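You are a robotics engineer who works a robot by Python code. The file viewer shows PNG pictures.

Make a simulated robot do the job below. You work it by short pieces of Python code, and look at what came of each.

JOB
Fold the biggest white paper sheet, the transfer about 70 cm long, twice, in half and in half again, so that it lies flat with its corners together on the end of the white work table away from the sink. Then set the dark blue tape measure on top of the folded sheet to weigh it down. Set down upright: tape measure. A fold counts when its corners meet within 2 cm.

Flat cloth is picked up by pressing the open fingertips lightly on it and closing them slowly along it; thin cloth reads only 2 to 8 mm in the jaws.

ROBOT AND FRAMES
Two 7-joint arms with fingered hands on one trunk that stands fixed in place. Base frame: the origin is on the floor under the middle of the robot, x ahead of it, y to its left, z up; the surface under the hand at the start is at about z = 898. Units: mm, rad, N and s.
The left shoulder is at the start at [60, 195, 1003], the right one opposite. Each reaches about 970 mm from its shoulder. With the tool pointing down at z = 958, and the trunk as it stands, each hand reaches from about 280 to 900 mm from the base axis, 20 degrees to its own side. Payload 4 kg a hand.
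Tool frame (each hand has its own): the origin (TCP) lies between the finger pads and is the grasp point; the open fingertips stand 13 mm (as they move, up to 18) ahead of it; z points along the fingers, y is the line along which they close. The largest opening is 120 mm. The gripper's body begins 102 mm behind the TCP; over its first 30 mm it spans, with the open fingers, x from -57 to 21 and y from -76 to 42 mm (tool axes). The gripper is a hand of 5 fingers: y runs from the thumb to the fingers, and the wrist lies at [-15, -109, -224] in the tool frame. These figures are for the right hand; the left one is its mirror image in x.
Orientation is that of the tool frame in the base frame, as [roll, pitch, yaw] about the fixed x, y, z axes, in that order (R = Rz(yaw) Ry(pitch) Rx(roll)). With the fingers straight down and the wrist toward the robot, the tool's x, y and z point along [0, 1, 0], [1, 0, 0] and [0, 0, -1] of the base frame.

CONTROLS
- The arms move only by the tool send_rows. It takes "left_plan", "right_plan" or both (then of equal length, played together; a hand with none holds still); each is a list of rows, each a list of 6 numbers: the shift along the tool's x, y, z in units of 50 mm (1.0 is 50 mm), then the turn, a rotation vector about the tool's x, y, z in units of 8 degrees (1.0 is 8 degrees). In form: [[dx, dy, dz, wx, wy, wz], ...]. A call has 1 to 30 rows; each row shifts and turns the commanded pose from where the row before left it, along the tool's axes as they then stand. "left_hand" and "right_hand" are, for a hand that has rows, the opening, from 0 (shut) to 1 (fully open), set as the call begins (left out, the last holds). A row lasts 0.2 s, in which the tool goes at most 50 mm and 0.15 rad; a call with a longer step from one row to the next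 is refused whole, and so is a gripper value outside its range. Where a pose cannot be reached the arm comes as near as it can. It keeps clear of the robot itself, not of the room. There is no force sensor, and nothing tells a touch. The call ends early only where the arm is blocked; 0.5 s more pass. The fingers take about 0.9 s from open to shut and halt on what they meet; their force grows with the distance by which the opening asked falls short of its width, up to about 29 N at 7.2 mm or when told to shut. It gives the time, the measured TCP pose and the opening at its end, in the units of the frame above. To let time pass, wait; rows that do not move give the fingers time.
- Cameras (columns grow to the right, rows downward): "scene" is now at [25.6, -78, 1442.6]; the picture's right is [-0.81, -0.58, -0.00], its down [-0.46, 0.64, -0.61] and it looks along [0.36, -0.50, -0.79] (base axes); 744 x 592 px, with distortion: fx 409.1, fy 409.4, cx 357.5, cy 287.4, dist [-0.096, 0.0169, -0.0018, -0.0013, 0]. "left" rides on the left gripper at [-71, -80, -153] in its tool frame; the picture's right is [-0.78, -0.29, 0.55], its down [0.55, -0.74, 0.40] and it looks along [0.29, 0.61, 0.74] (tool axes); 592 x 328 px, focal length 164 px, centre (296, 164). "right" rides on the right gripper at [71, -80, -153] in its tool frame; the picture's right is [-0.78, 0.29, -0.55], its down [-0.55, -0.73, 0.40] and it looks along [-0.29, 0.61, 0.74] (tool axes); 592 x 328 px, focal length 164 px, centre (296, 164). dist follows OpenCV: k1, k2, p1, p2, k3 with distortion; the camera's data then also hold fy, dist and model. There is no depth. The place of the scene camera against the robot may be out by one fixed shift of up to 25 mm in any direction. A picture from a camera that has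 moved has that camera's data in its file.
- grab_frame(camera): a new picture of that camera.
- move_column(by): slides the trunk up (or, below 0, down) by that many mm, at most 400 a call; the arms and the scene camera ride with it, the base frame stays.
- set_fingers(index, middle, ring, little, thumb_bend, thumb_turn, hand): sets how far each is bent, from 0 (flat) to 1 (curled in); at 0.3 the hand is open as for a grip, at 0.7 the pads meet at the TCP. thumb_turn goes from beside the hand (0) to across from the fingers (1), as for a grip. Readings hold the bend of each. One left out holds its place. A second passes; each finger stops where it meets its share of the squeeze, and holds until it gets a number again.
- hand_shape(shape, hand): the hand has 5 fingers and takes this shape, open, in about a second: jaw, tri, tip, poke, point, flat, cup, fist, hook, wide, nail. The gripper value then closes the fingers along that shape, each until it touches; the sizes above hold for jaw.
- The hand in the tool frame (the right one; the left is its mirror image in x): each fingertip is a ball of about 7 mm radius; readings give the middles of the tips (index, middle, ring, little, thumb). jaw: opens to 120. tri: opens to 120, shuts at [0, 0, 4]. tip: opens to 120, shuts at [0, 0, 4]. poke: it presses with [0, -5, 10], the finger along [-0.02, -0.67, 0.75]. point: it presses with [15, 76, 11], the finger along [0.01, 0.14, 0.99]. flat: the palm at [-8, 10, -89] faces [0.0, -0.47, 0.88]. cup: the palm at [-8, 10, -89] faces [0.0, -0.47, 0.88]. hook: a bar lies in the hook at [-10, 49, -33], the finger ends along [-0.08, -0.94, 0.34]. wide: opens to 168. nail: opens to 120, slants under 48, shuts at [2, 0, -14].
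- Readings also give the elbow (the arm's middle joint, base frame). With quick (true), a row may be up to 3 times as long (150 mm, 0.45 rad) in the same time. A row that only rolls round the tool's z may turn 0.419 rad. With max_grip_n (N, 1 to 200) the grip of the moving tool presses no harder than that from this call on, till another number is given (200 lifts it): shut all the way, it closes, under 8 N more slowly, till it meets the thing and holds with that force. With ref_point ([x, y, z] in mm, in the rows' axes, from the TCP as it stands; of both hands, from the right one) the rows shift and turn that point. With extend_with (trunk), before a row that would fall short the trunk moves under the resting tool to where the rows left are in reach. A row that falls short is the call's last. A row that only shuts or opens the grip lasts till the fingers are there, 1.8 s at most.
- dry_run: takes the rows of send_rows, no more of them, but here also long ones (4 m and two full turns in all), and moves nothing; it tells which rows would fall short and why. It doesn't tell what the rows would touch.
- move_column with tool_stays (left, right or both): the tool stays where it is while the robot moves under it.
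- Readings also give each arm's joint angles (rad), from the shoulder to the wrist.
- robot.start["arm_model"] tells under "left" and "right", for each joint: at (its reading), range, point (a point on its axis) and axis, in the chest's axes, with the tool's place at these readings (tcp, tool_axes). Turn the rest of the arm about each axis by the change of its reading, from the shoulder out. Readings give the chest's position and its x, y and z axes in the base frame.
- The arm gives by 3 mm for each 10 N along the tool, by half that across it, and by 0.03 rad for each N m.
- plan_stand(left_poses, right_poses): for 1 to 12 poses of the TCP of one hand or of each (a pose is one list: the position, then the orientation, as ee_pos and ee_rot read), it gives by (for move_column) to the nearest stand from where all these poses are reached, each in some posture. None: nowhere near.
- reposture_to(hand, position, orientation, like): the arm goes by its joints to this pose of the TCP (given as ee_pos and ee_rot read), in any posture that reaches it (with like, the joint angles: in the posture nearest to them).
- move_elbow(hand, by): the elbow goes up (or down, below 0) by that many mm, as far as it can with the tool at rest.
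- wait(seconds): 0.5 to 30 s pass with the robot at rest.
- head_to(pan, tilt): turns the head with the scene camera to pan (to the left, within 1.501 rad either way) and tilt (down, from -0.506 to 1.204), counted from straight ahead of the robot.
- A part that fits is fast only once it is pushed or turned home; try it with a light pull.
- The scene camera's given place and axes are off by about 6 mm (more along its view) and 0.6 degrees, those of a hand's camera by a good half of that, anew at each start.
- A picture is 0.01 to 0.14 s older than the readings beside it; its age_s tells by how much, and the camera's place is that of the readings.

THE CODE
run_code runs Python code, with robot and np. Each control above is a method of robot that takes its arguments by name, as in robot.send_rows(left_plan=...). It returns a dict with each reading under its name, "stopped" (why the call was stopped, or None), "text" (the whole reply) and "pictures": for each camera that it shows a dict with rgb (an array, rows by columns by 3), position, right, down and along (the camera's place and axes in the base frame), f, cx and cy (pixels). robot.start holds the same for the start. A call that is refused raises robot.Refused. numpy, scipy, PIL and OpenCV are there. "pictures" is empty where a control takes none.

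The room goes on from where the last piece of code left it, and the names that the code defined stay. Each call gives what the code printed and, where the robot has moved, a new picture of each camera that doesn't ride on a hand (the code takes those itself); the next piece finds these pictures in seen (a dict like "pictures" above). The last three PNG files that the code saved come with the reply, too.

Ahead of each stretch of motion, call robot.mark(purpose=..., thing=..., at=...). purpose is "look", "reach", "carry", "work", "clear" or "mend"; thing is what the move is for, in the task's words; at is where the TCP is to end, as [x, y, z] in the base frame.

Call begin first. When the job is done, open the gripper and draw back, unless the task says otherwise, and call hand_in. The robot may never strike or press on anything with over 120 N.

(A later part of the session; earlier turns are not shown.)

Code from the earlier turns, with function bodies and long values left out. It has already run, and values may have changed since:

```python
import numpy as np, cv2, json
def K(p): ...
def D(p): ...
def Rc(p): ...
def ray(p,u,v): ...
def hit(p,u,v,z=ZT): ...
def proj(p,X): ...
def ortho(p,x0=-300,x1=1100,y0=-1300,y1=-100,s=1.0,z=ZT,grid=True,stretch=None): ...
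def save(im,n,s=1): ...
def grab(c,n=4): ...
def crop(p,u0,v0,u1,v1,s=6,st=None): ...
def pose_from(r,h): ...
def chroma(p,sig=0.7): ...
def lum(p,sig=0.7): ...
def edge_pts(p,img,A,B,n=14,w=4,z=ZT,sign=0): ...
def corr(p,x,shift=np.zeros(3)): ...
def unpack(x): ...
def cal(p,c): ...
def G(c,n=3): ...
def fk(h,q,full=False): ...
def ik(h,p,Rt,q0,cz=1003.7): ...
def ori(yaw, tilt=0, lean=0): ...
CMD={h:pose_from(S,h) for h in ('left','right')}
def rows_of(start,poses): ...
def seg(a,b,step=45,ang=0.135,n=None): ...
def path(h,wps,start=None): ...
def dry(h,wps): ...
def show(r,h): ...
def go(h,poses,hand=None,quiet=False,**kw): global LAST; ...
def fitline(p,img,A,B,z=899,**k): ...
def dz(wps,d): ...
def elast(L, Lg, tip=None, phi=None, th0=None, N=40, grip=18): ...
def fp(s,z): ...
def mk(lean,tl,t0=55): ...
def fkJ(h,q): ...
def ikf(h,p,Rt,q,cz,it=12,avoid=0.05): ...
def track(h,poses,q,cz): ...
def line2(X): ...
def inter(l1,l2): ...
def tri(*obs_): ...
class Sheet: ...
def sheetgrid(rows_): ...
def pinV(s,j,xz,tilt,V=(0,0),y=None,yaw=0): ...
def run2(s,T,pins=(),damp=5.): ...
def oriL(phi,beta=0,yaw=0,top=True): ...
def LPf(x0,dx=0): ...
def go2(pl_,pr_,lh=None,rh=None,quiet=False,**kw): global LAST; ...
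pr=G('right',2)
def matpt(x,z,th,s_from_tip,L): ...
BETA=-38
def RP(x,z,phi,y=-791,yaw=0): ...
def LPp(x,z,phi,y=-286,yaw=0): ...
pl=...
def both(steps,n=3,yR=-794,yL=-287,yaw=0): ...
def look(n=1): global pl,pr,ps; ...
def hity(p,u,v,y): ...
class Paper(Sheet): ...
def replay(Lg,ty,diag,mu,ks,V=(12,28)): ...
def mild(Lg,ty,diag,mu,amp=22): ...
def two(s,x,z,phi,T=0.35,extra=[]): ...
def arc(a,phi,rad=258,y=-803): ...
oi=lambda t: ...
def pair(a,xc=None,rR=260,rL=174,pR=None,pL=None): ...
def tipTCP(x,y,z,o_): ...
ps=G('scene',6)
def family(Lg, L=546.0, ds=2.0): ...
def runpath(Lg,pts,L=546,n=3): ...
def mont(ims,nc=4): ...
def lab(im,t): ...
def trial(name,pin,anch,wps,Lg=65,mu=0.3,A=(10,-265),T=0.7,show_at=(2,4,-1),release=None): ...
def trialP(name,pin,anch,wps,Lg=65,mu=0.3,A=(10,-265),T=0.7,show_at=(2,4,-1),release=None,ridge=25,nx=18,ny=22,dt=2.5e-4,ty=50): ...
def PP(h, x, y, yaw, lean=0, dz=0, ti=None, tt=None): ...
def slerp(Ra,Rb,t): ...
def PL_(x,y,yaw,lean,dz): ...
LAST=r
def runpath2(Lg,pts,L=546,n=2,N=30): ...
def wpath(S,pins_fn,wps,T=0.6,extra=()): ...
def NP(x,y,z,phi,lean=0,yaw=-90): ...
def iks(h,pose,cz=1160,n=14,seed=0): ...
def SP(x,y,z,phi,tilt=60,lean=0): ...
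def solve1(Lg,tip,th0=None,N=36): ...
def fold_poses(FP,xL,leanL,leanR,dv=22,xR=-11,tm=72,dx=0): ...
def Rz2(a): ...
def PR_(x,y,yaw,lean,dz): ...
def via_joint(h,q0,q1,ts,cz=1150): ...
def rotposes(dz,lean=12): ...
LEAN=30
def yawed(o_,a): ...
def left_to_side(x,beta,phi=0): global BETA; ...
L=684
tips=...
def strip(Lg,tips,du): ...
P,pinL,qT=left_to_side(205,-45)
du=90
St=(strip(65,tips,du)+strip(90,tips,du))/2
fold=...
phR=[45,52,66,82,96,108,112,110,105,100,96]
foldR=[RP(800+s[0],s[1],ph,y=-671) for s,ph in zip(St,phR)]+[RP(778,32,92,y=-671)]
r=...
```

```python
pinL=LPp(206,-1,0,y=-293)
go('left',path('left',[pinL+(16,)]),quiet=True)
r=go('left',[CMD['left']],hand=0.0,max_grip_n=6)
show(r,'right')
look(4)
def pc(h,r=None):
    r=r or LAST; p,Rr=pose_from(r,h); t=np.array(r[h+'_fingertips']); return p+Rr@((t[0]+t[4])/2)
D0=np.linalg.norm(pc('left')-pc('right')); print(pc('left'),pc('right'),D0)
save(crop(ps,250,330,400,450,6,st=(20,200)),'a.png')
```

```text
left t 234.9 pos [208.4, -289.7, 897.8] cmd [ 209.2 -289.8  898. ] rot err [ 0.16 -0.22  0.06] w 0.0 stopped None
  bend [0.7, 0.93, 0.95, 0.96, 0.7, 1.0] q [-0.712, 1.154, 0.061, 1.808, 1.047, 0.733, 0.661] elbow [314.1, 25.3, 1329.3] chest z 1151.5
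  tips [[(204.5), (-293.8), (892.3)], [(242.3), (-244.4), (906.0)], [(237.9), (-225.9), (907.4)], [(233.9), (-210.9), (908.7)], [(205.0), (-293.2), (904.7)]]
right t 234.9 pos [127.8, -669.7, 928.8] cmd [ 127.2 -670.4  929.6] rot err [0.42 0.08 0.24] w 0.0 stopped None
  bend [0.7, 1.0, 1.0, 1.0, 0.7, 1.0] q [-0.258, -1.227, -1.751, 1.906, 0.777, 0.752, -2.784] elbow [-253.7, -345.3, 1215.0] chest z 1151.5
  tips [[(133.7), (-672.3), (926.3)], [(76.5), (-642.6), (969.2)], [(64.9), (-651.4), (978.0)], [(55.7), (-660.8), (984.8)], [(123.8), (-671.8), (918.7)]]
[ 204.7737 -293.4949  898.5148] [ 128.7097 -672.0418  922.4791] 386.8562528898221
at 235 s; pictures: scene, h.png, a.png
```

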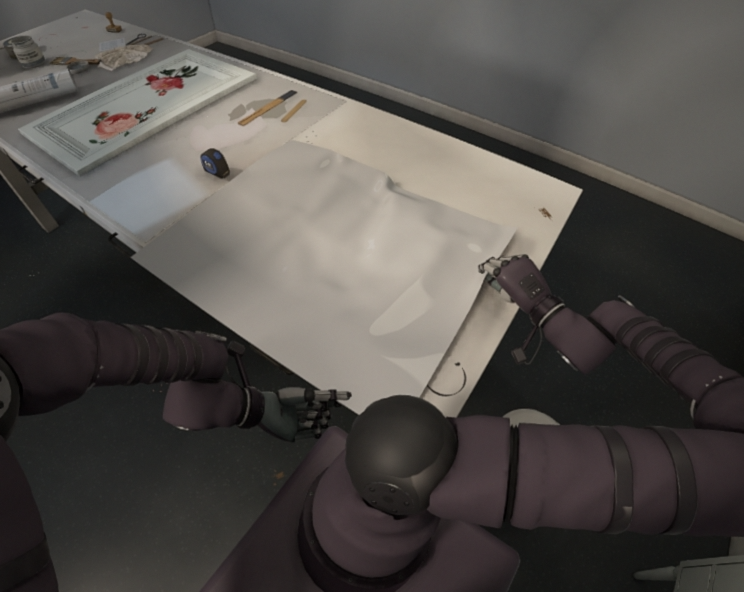

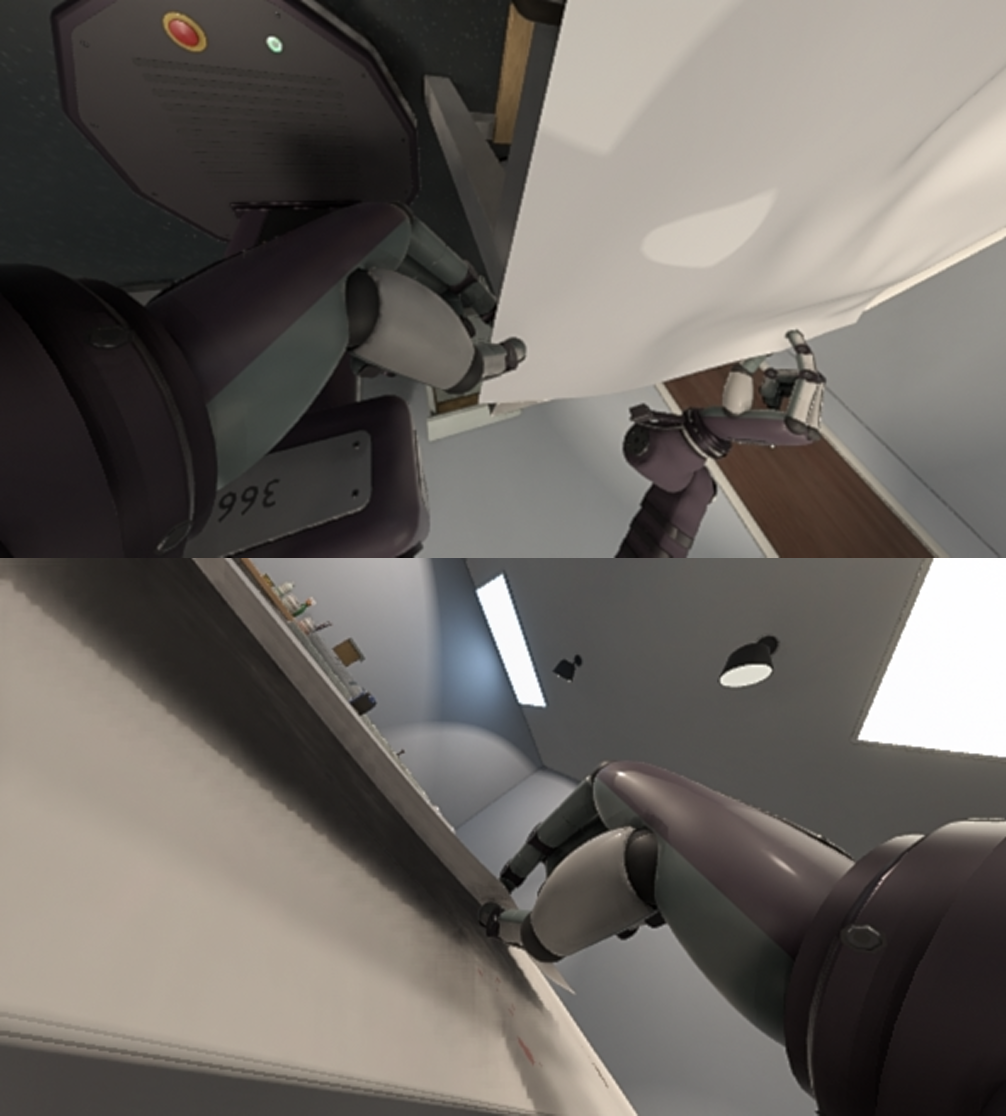

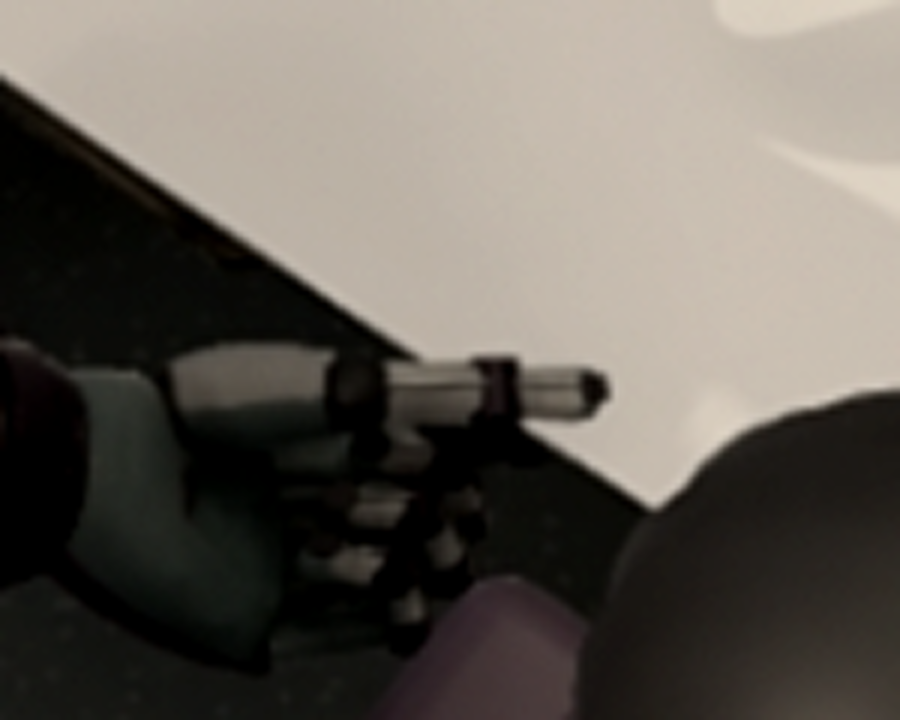

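```python
PSI=0.8; Bc=np.array([794.,-268.]); eu=Rz2(PSI)@[1,0]; ev=Rz2(PSI)@[0,-1]
OFF={h:(np.array(LAST[h+'_fingertips'])[0]+np.array(LAST[h+'_fingertips'])[4])/2 for h in ('left','right')}
def W3(u,v,z): return np.r_[Bc+u*eu+v*ev,899+z]
def Lpose(u,v,z,phi): o_=oriL(phi,BETA,0); return (W3(u,v,z)-o_@OFF['left'],o_)
def Rpose(u,v,z,phi): o_=ori(0,90-phi,LEAN); return (W3(u,v,z)-o_@OFF['right'],o_)
def pair(s,phR,phL=None,D=388.3,vL=17.3):
    c=np.hypot(s[0]-s[3],s[1]-s[4]); dv=np.sqrt(D*D-c*c)
    return (Rpose(s[0],vL+dv,s[1],phR),Lpose(s[3],vL,s[4],s[5] if phL is None else phL))
tips=[(-665,55),(-637,108),(-580,172),(-520,222),(-450,252),(-365,258),(-280,238),(-200,200),(-130,150),(-75,100),(-40,62)]
St=(strip(65,tips,90)+strip(90,tips,90))/2; print(St.round(0))
phR=[46,58,72,86,98,108,112,110,105,100,96]
steps=[pair(s,ph) for s,ph in zip(St[:5],phR)]
PLs,PRs=both(steps,n=3)
r=robot.dry_run(left_plan=rows_of(CMD['left'],PLs),right_plan=rows_of(CMD['right'],PRs)); print(len(PLs),r['text'].split('\n')[0])
if 'every row' in r['text']:
    robot.mark(purpose='work',thing='white paper sheet: first fold, raise the flap',at=[350,-668,1151])
    go2(PLs,PRs)
    print(pc('left'),pc('right'),np.linalg.norm(pc('left')-pc('right')))
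    look(4)
    save(crop(ps,110,110,530,430,3,st=(50,210)),'a.png')
```

```text
[[-665.   55.   48. -594.    3.   15.    0. -666.]
 [-637.  108.   62. -586.   34.   42.   -0. -637.]
 [-580.  172.   79. -558.   84.   67.   -0. -580.]
 [-520.  222.   90. -516.  131.   83.    0. -520.]
 [-450.  252.  101. -466.  162.   99.    0. -471.]
 [-365.  258.  114. -403.  176.  116.    0. -440.]
 [-280.  238.  126. -337.  168.  133.    0. -419.]
 [-200.  200.  135. -268.  142.  147.    0. -398.]
 [-130.  150.  137. -199.   99.  155.    0. -372.]
 [ -75.  100.  135. -139.   51.  158.    0. -342.]
 [ -40.   62.  147. -118.   27.  172.    0. -333.]]
17 every row is in reach
left t 239.0 pos [328.2, -285.8, 1060.6] cmd [ 326.7 -288.  1058. ] rot err [-0.05  0.29  0.27] w 0.0 stopped None
  bend [0.69, 1.0, 1.0, 1.0, 0.7, 1.0] q [-0.271, 1.487, 0.311, 1.468, 1.325, 1.754, 1.689] elbow [399.0, 95.4, 1182.5] chest z 1152.8
  tips [[(323.4), (-290.5), (1066.0)], [(326.6), (-230.7), (1016.5)], [(327.5), (-214.0), (1021.3)], [(329.8), (-199.8), (1027.4)], [(332.2), (-289.5), (1061.5)]]
right t 239.0 pos [356.1, -668.3, 1156.6] cmd [ 354.3 -666.6 1155.3] rot err [0.18 0.3  0.41] w 0.0 stopped None
  bend [0.7, 1.0, 1.0, 1.0, 0.7, 1.0] q [1.054, -0.143, 0.293, 1.916, -0.23, 0.435, -0.887] elbow [63.9, -299.9, 1491.1] chest z 1152.8
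  tips [[(357.4), (-670.6), (1151.8)], [(360.6), (-641.4), (1221.9)], [(361.3), (-650.3), (1236.4)], [(361.7), (-659.7), (1247.7)], [(346.7), (-669.7), (1153.9)]]
[ 327.7704 -290.0294 1063.7595] [ 352.0758 -670.1432 1152.8339] 391.16682781617584
at 239 s; pictures: scene, h.png, a.png
```

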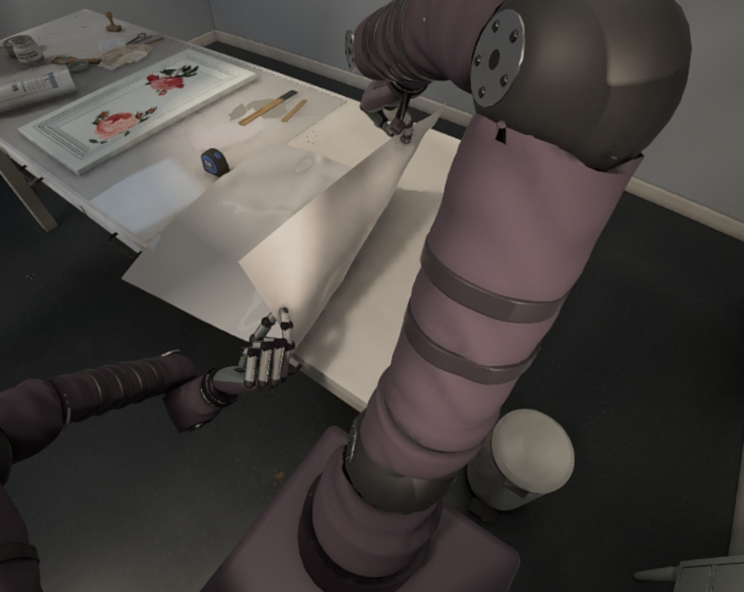

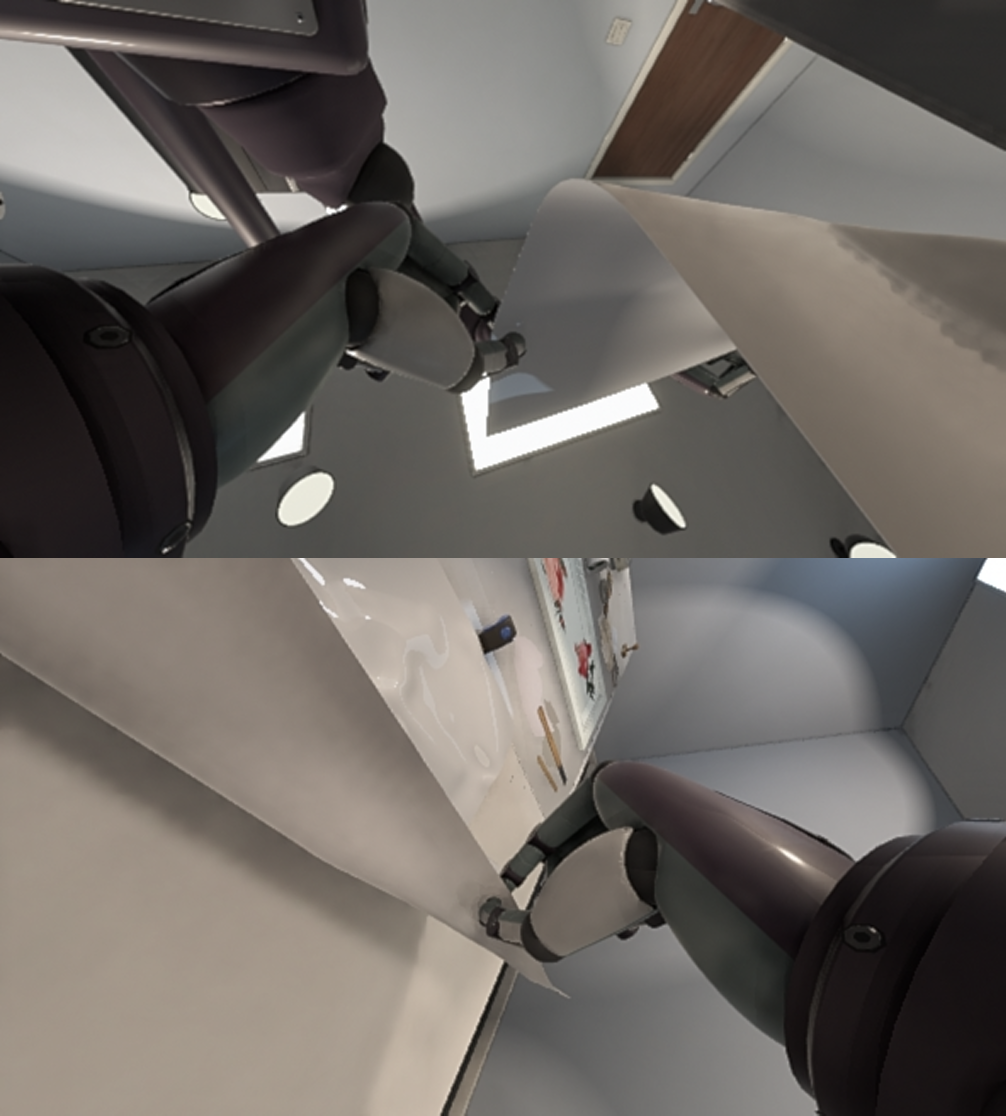

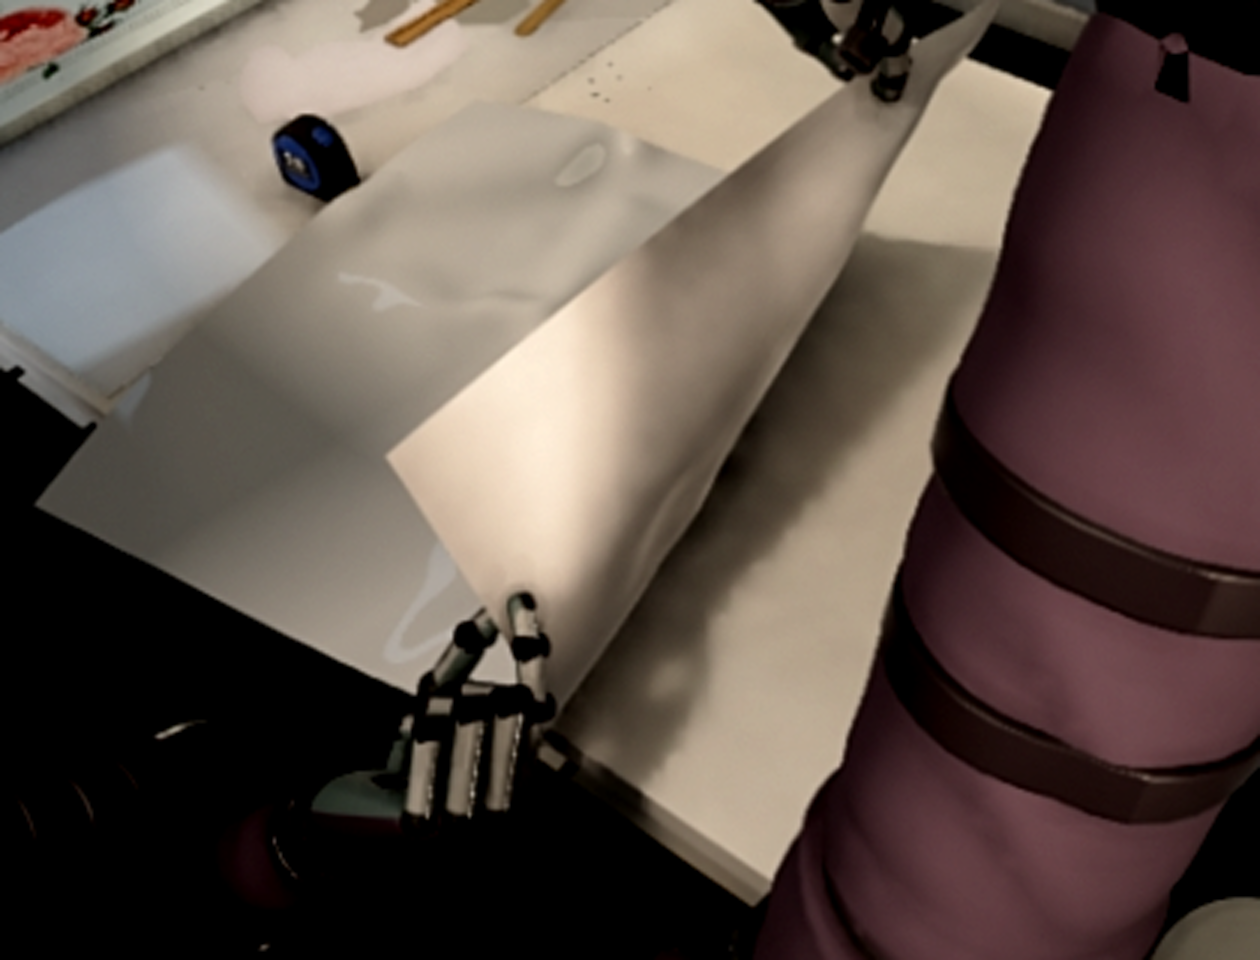

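```python
save(ortho(ps,100,1050,-1050,-150,1.2,stretch=(40,215)),'o.png')
print(pl['position'],pr['position'])
save(crop(pr,150,0,400,200,5,st=(60,220)),'b.png')
save(crop(pl,250,60,592,328,3.5,st=(30,200)),'c.png')
```

```text
[ 386.0441 -230.3567  889.8197] [ 291.1798 -531.6383 1263.1806]
at 239 s; pictures: o.png, b.png, c.png
```

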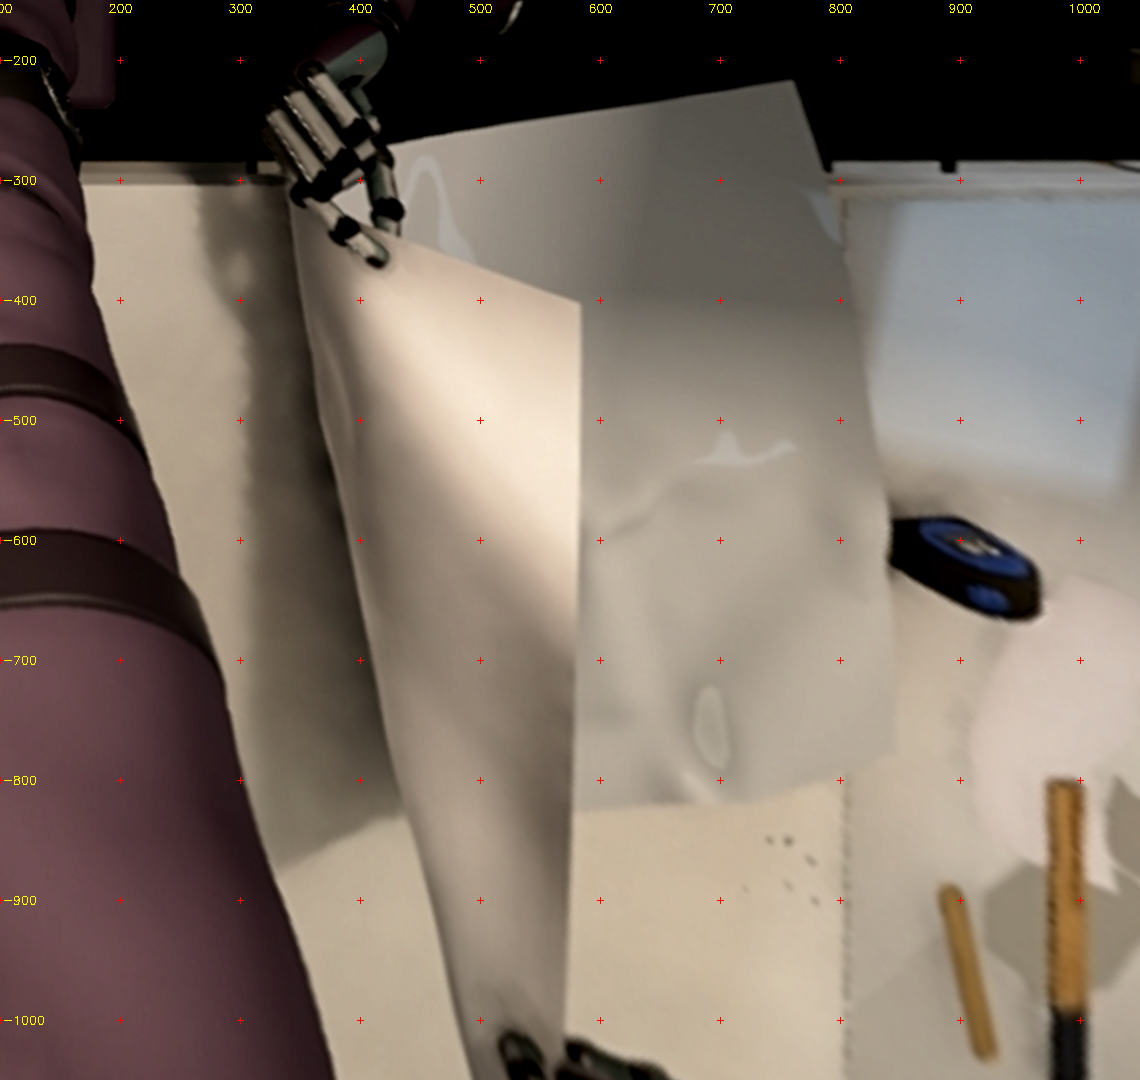

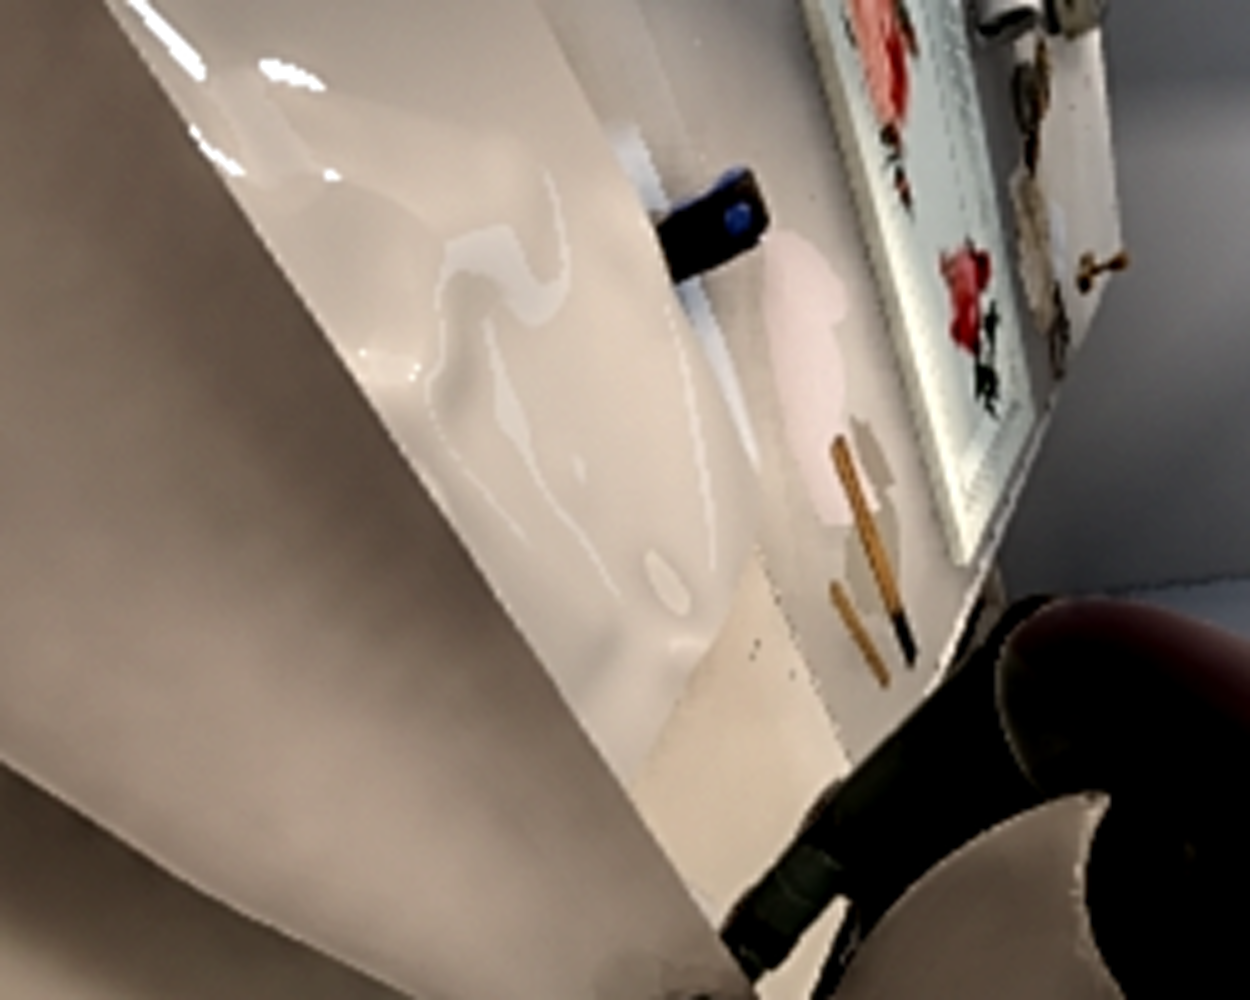

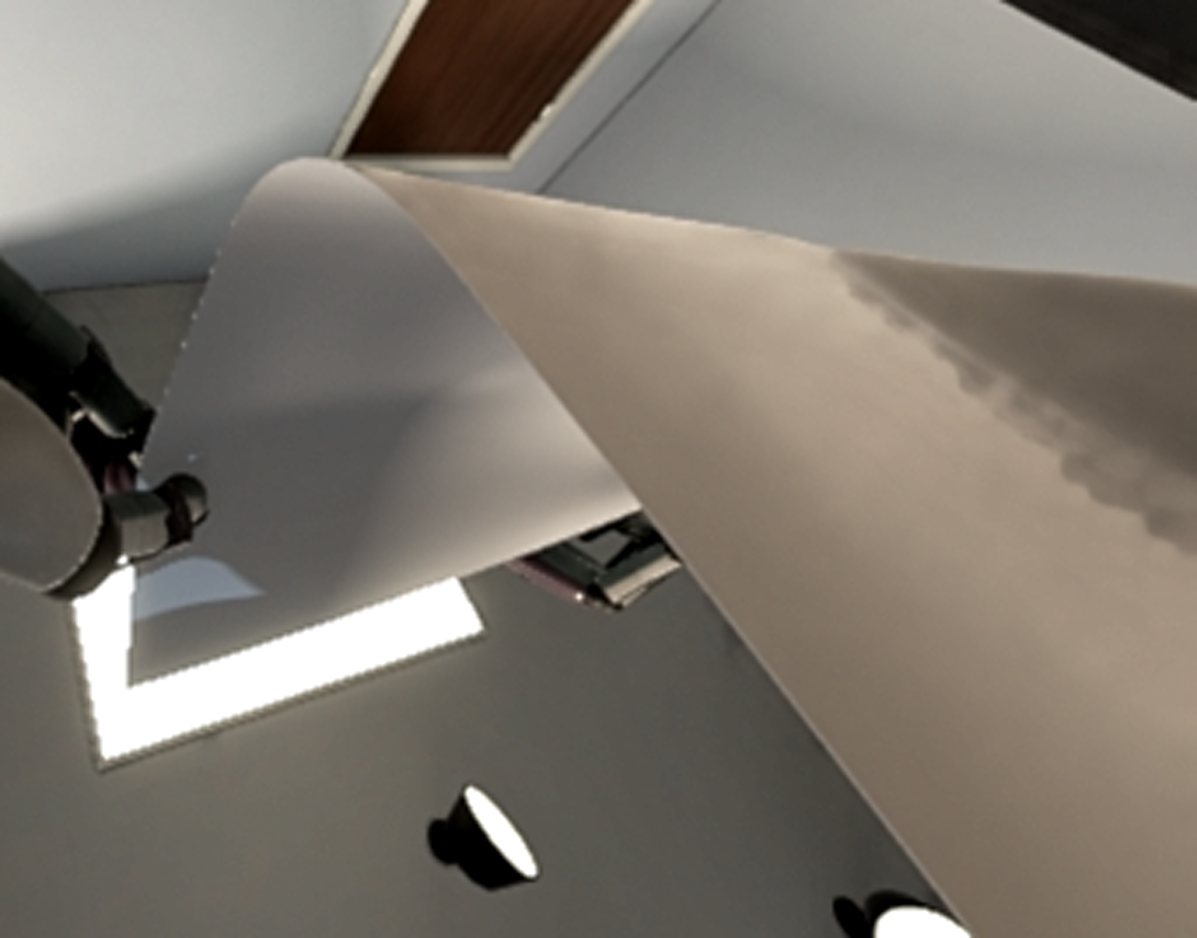

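```python
def setframe(B,psi,yh=None):
    global PSI,Bc,eu,ev,YH
    PSI=psi; Bc=np.array(B,float); eu=Rz2(PSI)@[1,0]; ev=Rz2(PSI)@[0,-1]; YH=psi-1 if yh is None else yh
def Lpose(u,v,z,phi): o_=oriL(phi,BETA,YH); return (W3(u,v,z)-o_@OFF['left'],o_)
def Rpose(u,v,z,phi): o_=ori(YH,90-phi,LEAN); return (W3(u,v,z)-o_@OFF['right'],o_)
setframe((770,-219),8.3)
steps=[pair(s,ph,D=387) for s,ph in zip(St[5:],phR[5:])]
PLs,PRs=both(steps[:2],n=4)
r=robot.dry_run(left_plan=rows_of(CMD['left'],PLs),right_plan=rows_of(CMD['right'],PRs)); print(len(PLs),r['text'].split('\n')[0])
if 'every row' in r['text']:
    robot.mark(purpose='work',thing='white paper sheet: first fold, carry the flap over',at=PRs[-1][0].round().tolist())
    go2(PLs,PRs)
    print(pc('left'),pc('right'),np.linalg.norm(pc('left')-pc('right')))
    look(4)
    save(crop(ps,80,90,500,410,3,st=(50,210)),'a.png')
    save(ortho(ps,100,1050,-1050,-150,1.2,stretch=(40,215)),'o.png')
```

```text
8 every row is in reach
left t 242.2 pos [435.9, -280.4, 1065.9] cmd [ 436.1 -281.3 1064.6] rot err [-0.01  0.14  0.09] w 0.0 stopped None
  bend [0.69, 1.0, 1.0, 1.0, 0.7, 1.0] q [-0.035, 1.606, 0.492, 1.499, 1.606, 1.696, 1.995] elbow [410.6, 151.9, 1117.9] chest z 1151.7
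  tips [[(435.6), (-285.2), (1073.1)], [(402.8), (-229.0), (1030.6)], [(404.2), (-212.0), (1034.0)], [(407.8), (-197.2), (1037.8)], [(439.4), (-284.0), (1064.7)]]
right t 242.2 pos [556.3, -645.3, 1139.4] cmd [ 555.  -645.9 1140. ] rot err [0.   0.2  0.14] w 0.0 stopped None
  bend [0.7, 1.0, 1.0, 1.0, 0.7, 1.0] q [0.801, 0.375, 0.504, 1.436, -0.901, 0.874, -0.419] elbow [184.2, -398.0, 1413.7] chest z 1151.7
  tips [[(557.6), (-648.4), (1133.6)], [(572.7), (-616.0), (1201.7)], [(578.0), (-624.2), (1215.6)], [(582.4), (-633.2), (1226.5)], [(546.8), (-648.0), (1139.0)]]
[ 437.4931 -284.6099 1068.9089] [ 552.2039 -648.1988 1136.3062] 387.16640479825276
at 243 s; pictures: scene, h.png, a.png, o.png
```

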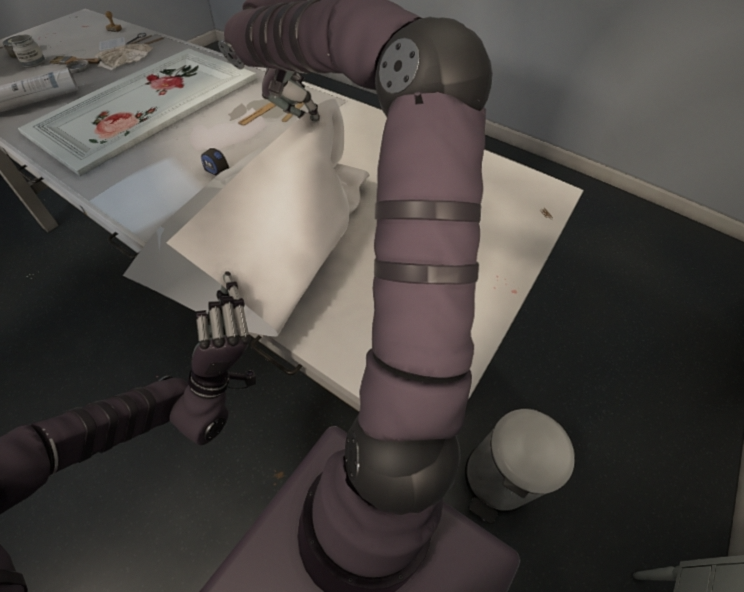

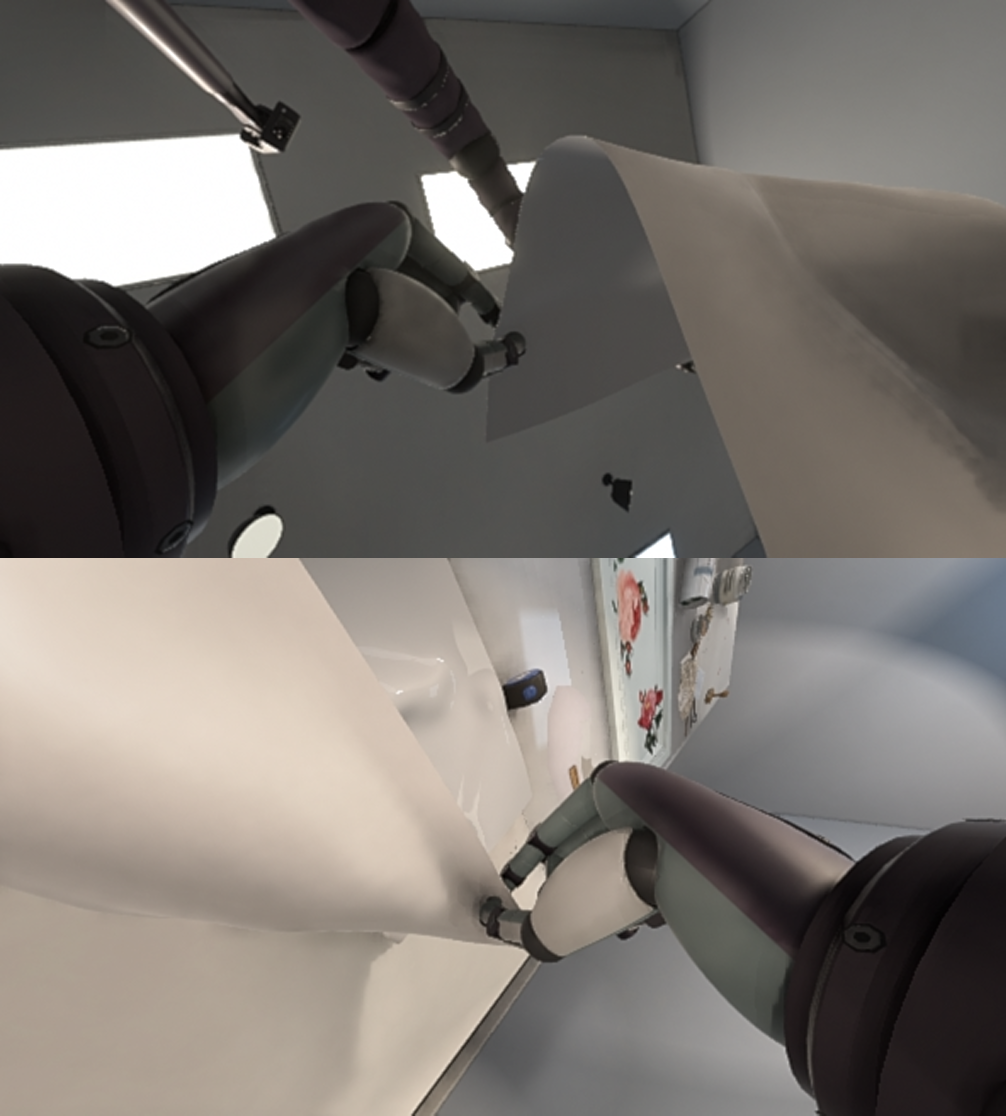

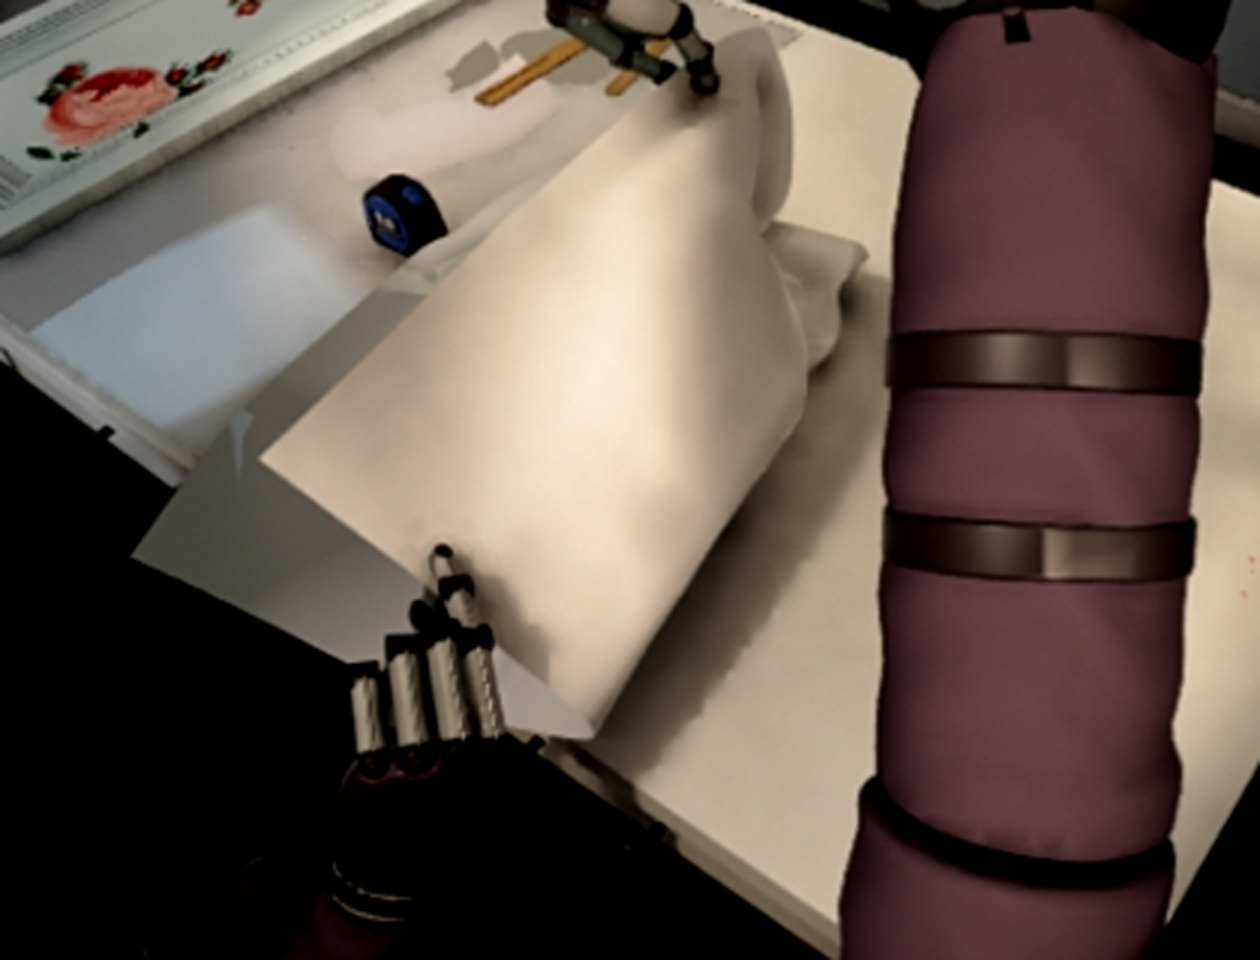

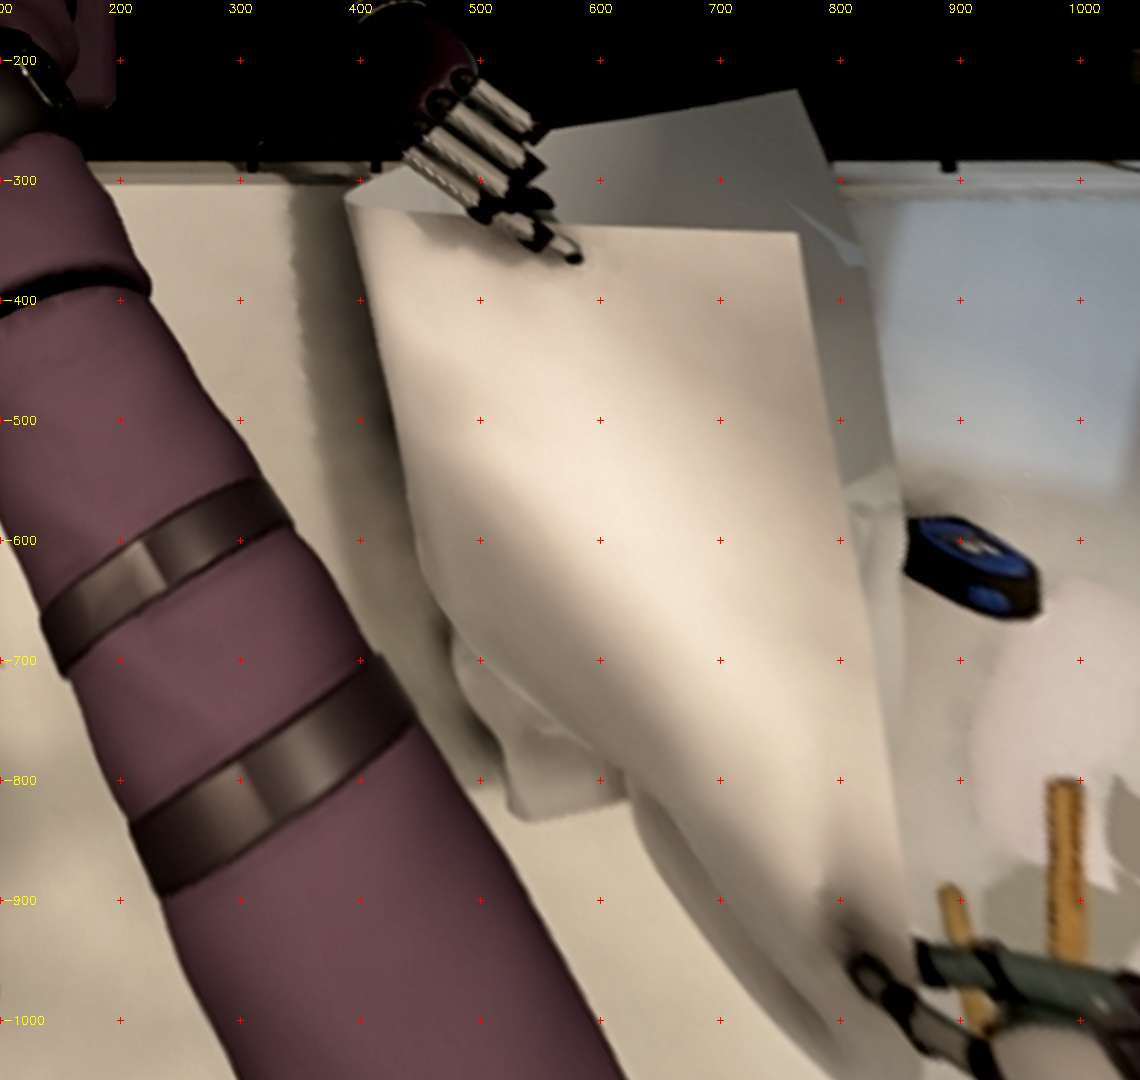

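```python
setframe((772,-224),8.1)
phL=[None]*8+[152,157,160]
steps=[pair(s,ph,pl_,D=387) for s,ph,pl_ in zip(St[5:],phR[5:],phL[5:])]
PLs,PRs=both(steps[2:],n=3)
r=robot.dry_run(left_plan=rows_of(CMD['left'],PLs),right_plan=rows_of(CMD['right'],PRs)); print(len(PLs),r['text'])
print([ (a[0].round(),b[0].round()) for a,b in steps[2:]])
```

```text
12 every row is in reach
left fingertips at the last pose, as now bent (base frame): [[657.0, -258.0, 934.0], [607.0, -203.0, 907.0], [611.0, -186.0, 908.0], [615.0, -171.0, 909.0], [656.0, -257.0, 925.0]]
right fingertips at the last pose, as now bent (base frame): [[795.0, -621.0, 959.0], [791.0, -590.0, 1029.0], [793.0, -600.0, 1044.0], [794.0, -610.0, 1055.0], [783.0, -621.0, 962.0]]
[(array([ 635., -639., 1102.]), array([ 506., -276., 1040.])), (array([ 704., -630., 1053.]), array([ 574., -266.,  997.])), (array([ 758., -623., 1003.]), array([ 633., -257.,  949.])), (array([ 792., -617.,  965.]), array([ 653., -255.,  925.]))]
at 243 s; pictures: scene
```

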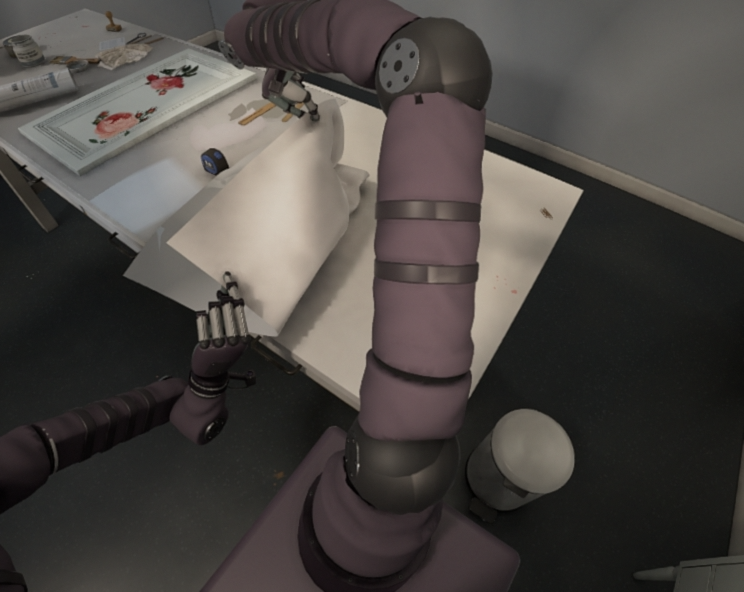

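```python
PLs,PRs=both(steps[2:5],n=4)
robot.mark(purpose='work',thing='white paper sheet: first fold, lay the flap down',at=PRs[-1][0].round().tolist())
go2(PLs,PRs)
print(pc('left'),pc('right'),np.linalg.norm(pc('left')-pc('right')))
look(4)
save(crop(ps,80,90,500,410,3,st=(50,210)),'a.png')
save(ortho(ps,100,1050,-1050,-150,1.2,stretch=(40,215)),'o.png')
```

```text
left t 245.8 pos [634.2, -257.2, 950.9] cmd [ 632.7 -257.4  949.4] rot err [ 0.01  0.1  -0.09] w 0.0 stopped None
  bend [0.68, 1.0, 1.0, 1.0, 0.7, 1.0] q [0.04, 1.899, 0.529, 0.841, 1.768, 1.6, 2.705] elbow [384.0, 140.2, 1019.7] chest z 1153.0
  tips [[(636.8), (-261.6), (957.9)], [(589.4), (-207.1), (929.2)], [(592.0), (-190.0), (930.9)], [(596.6), (-175.1), (932.1)], [(636.4), (-261.9), (948.6)]]
right t 245.8 pos [759.1, -623.4, 1000.6] cmd [ 758.  -623.5 1003.1] rot err [0.09 0.59 0.07] w 0.0 stopped None
  bend [0.7, 1.0, 1.0, 1.0, 0.7, 1.0] q [0.548, 0.99, 0.433, 0.815, -1.091, 0.742, -0.295] elbow [334.1, -391.5, 1258.8] chest z 1153.0
  tips [[(761.5), (-626.3), (995.1)], [(762.5), (-596.2), (1065.8)], [(764.9), (-604.9), (1080.3)], [(766.9), (-614.3), (1091.5)], [(749.9), (-626.0), (998.2)]]
[ 636.602  -261.7759  953.2486] [ 755.7151 -626.1646  996.6438] 385.8110769234051
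at 246 s; pictures: scene, h.png, a.png, o.png
```

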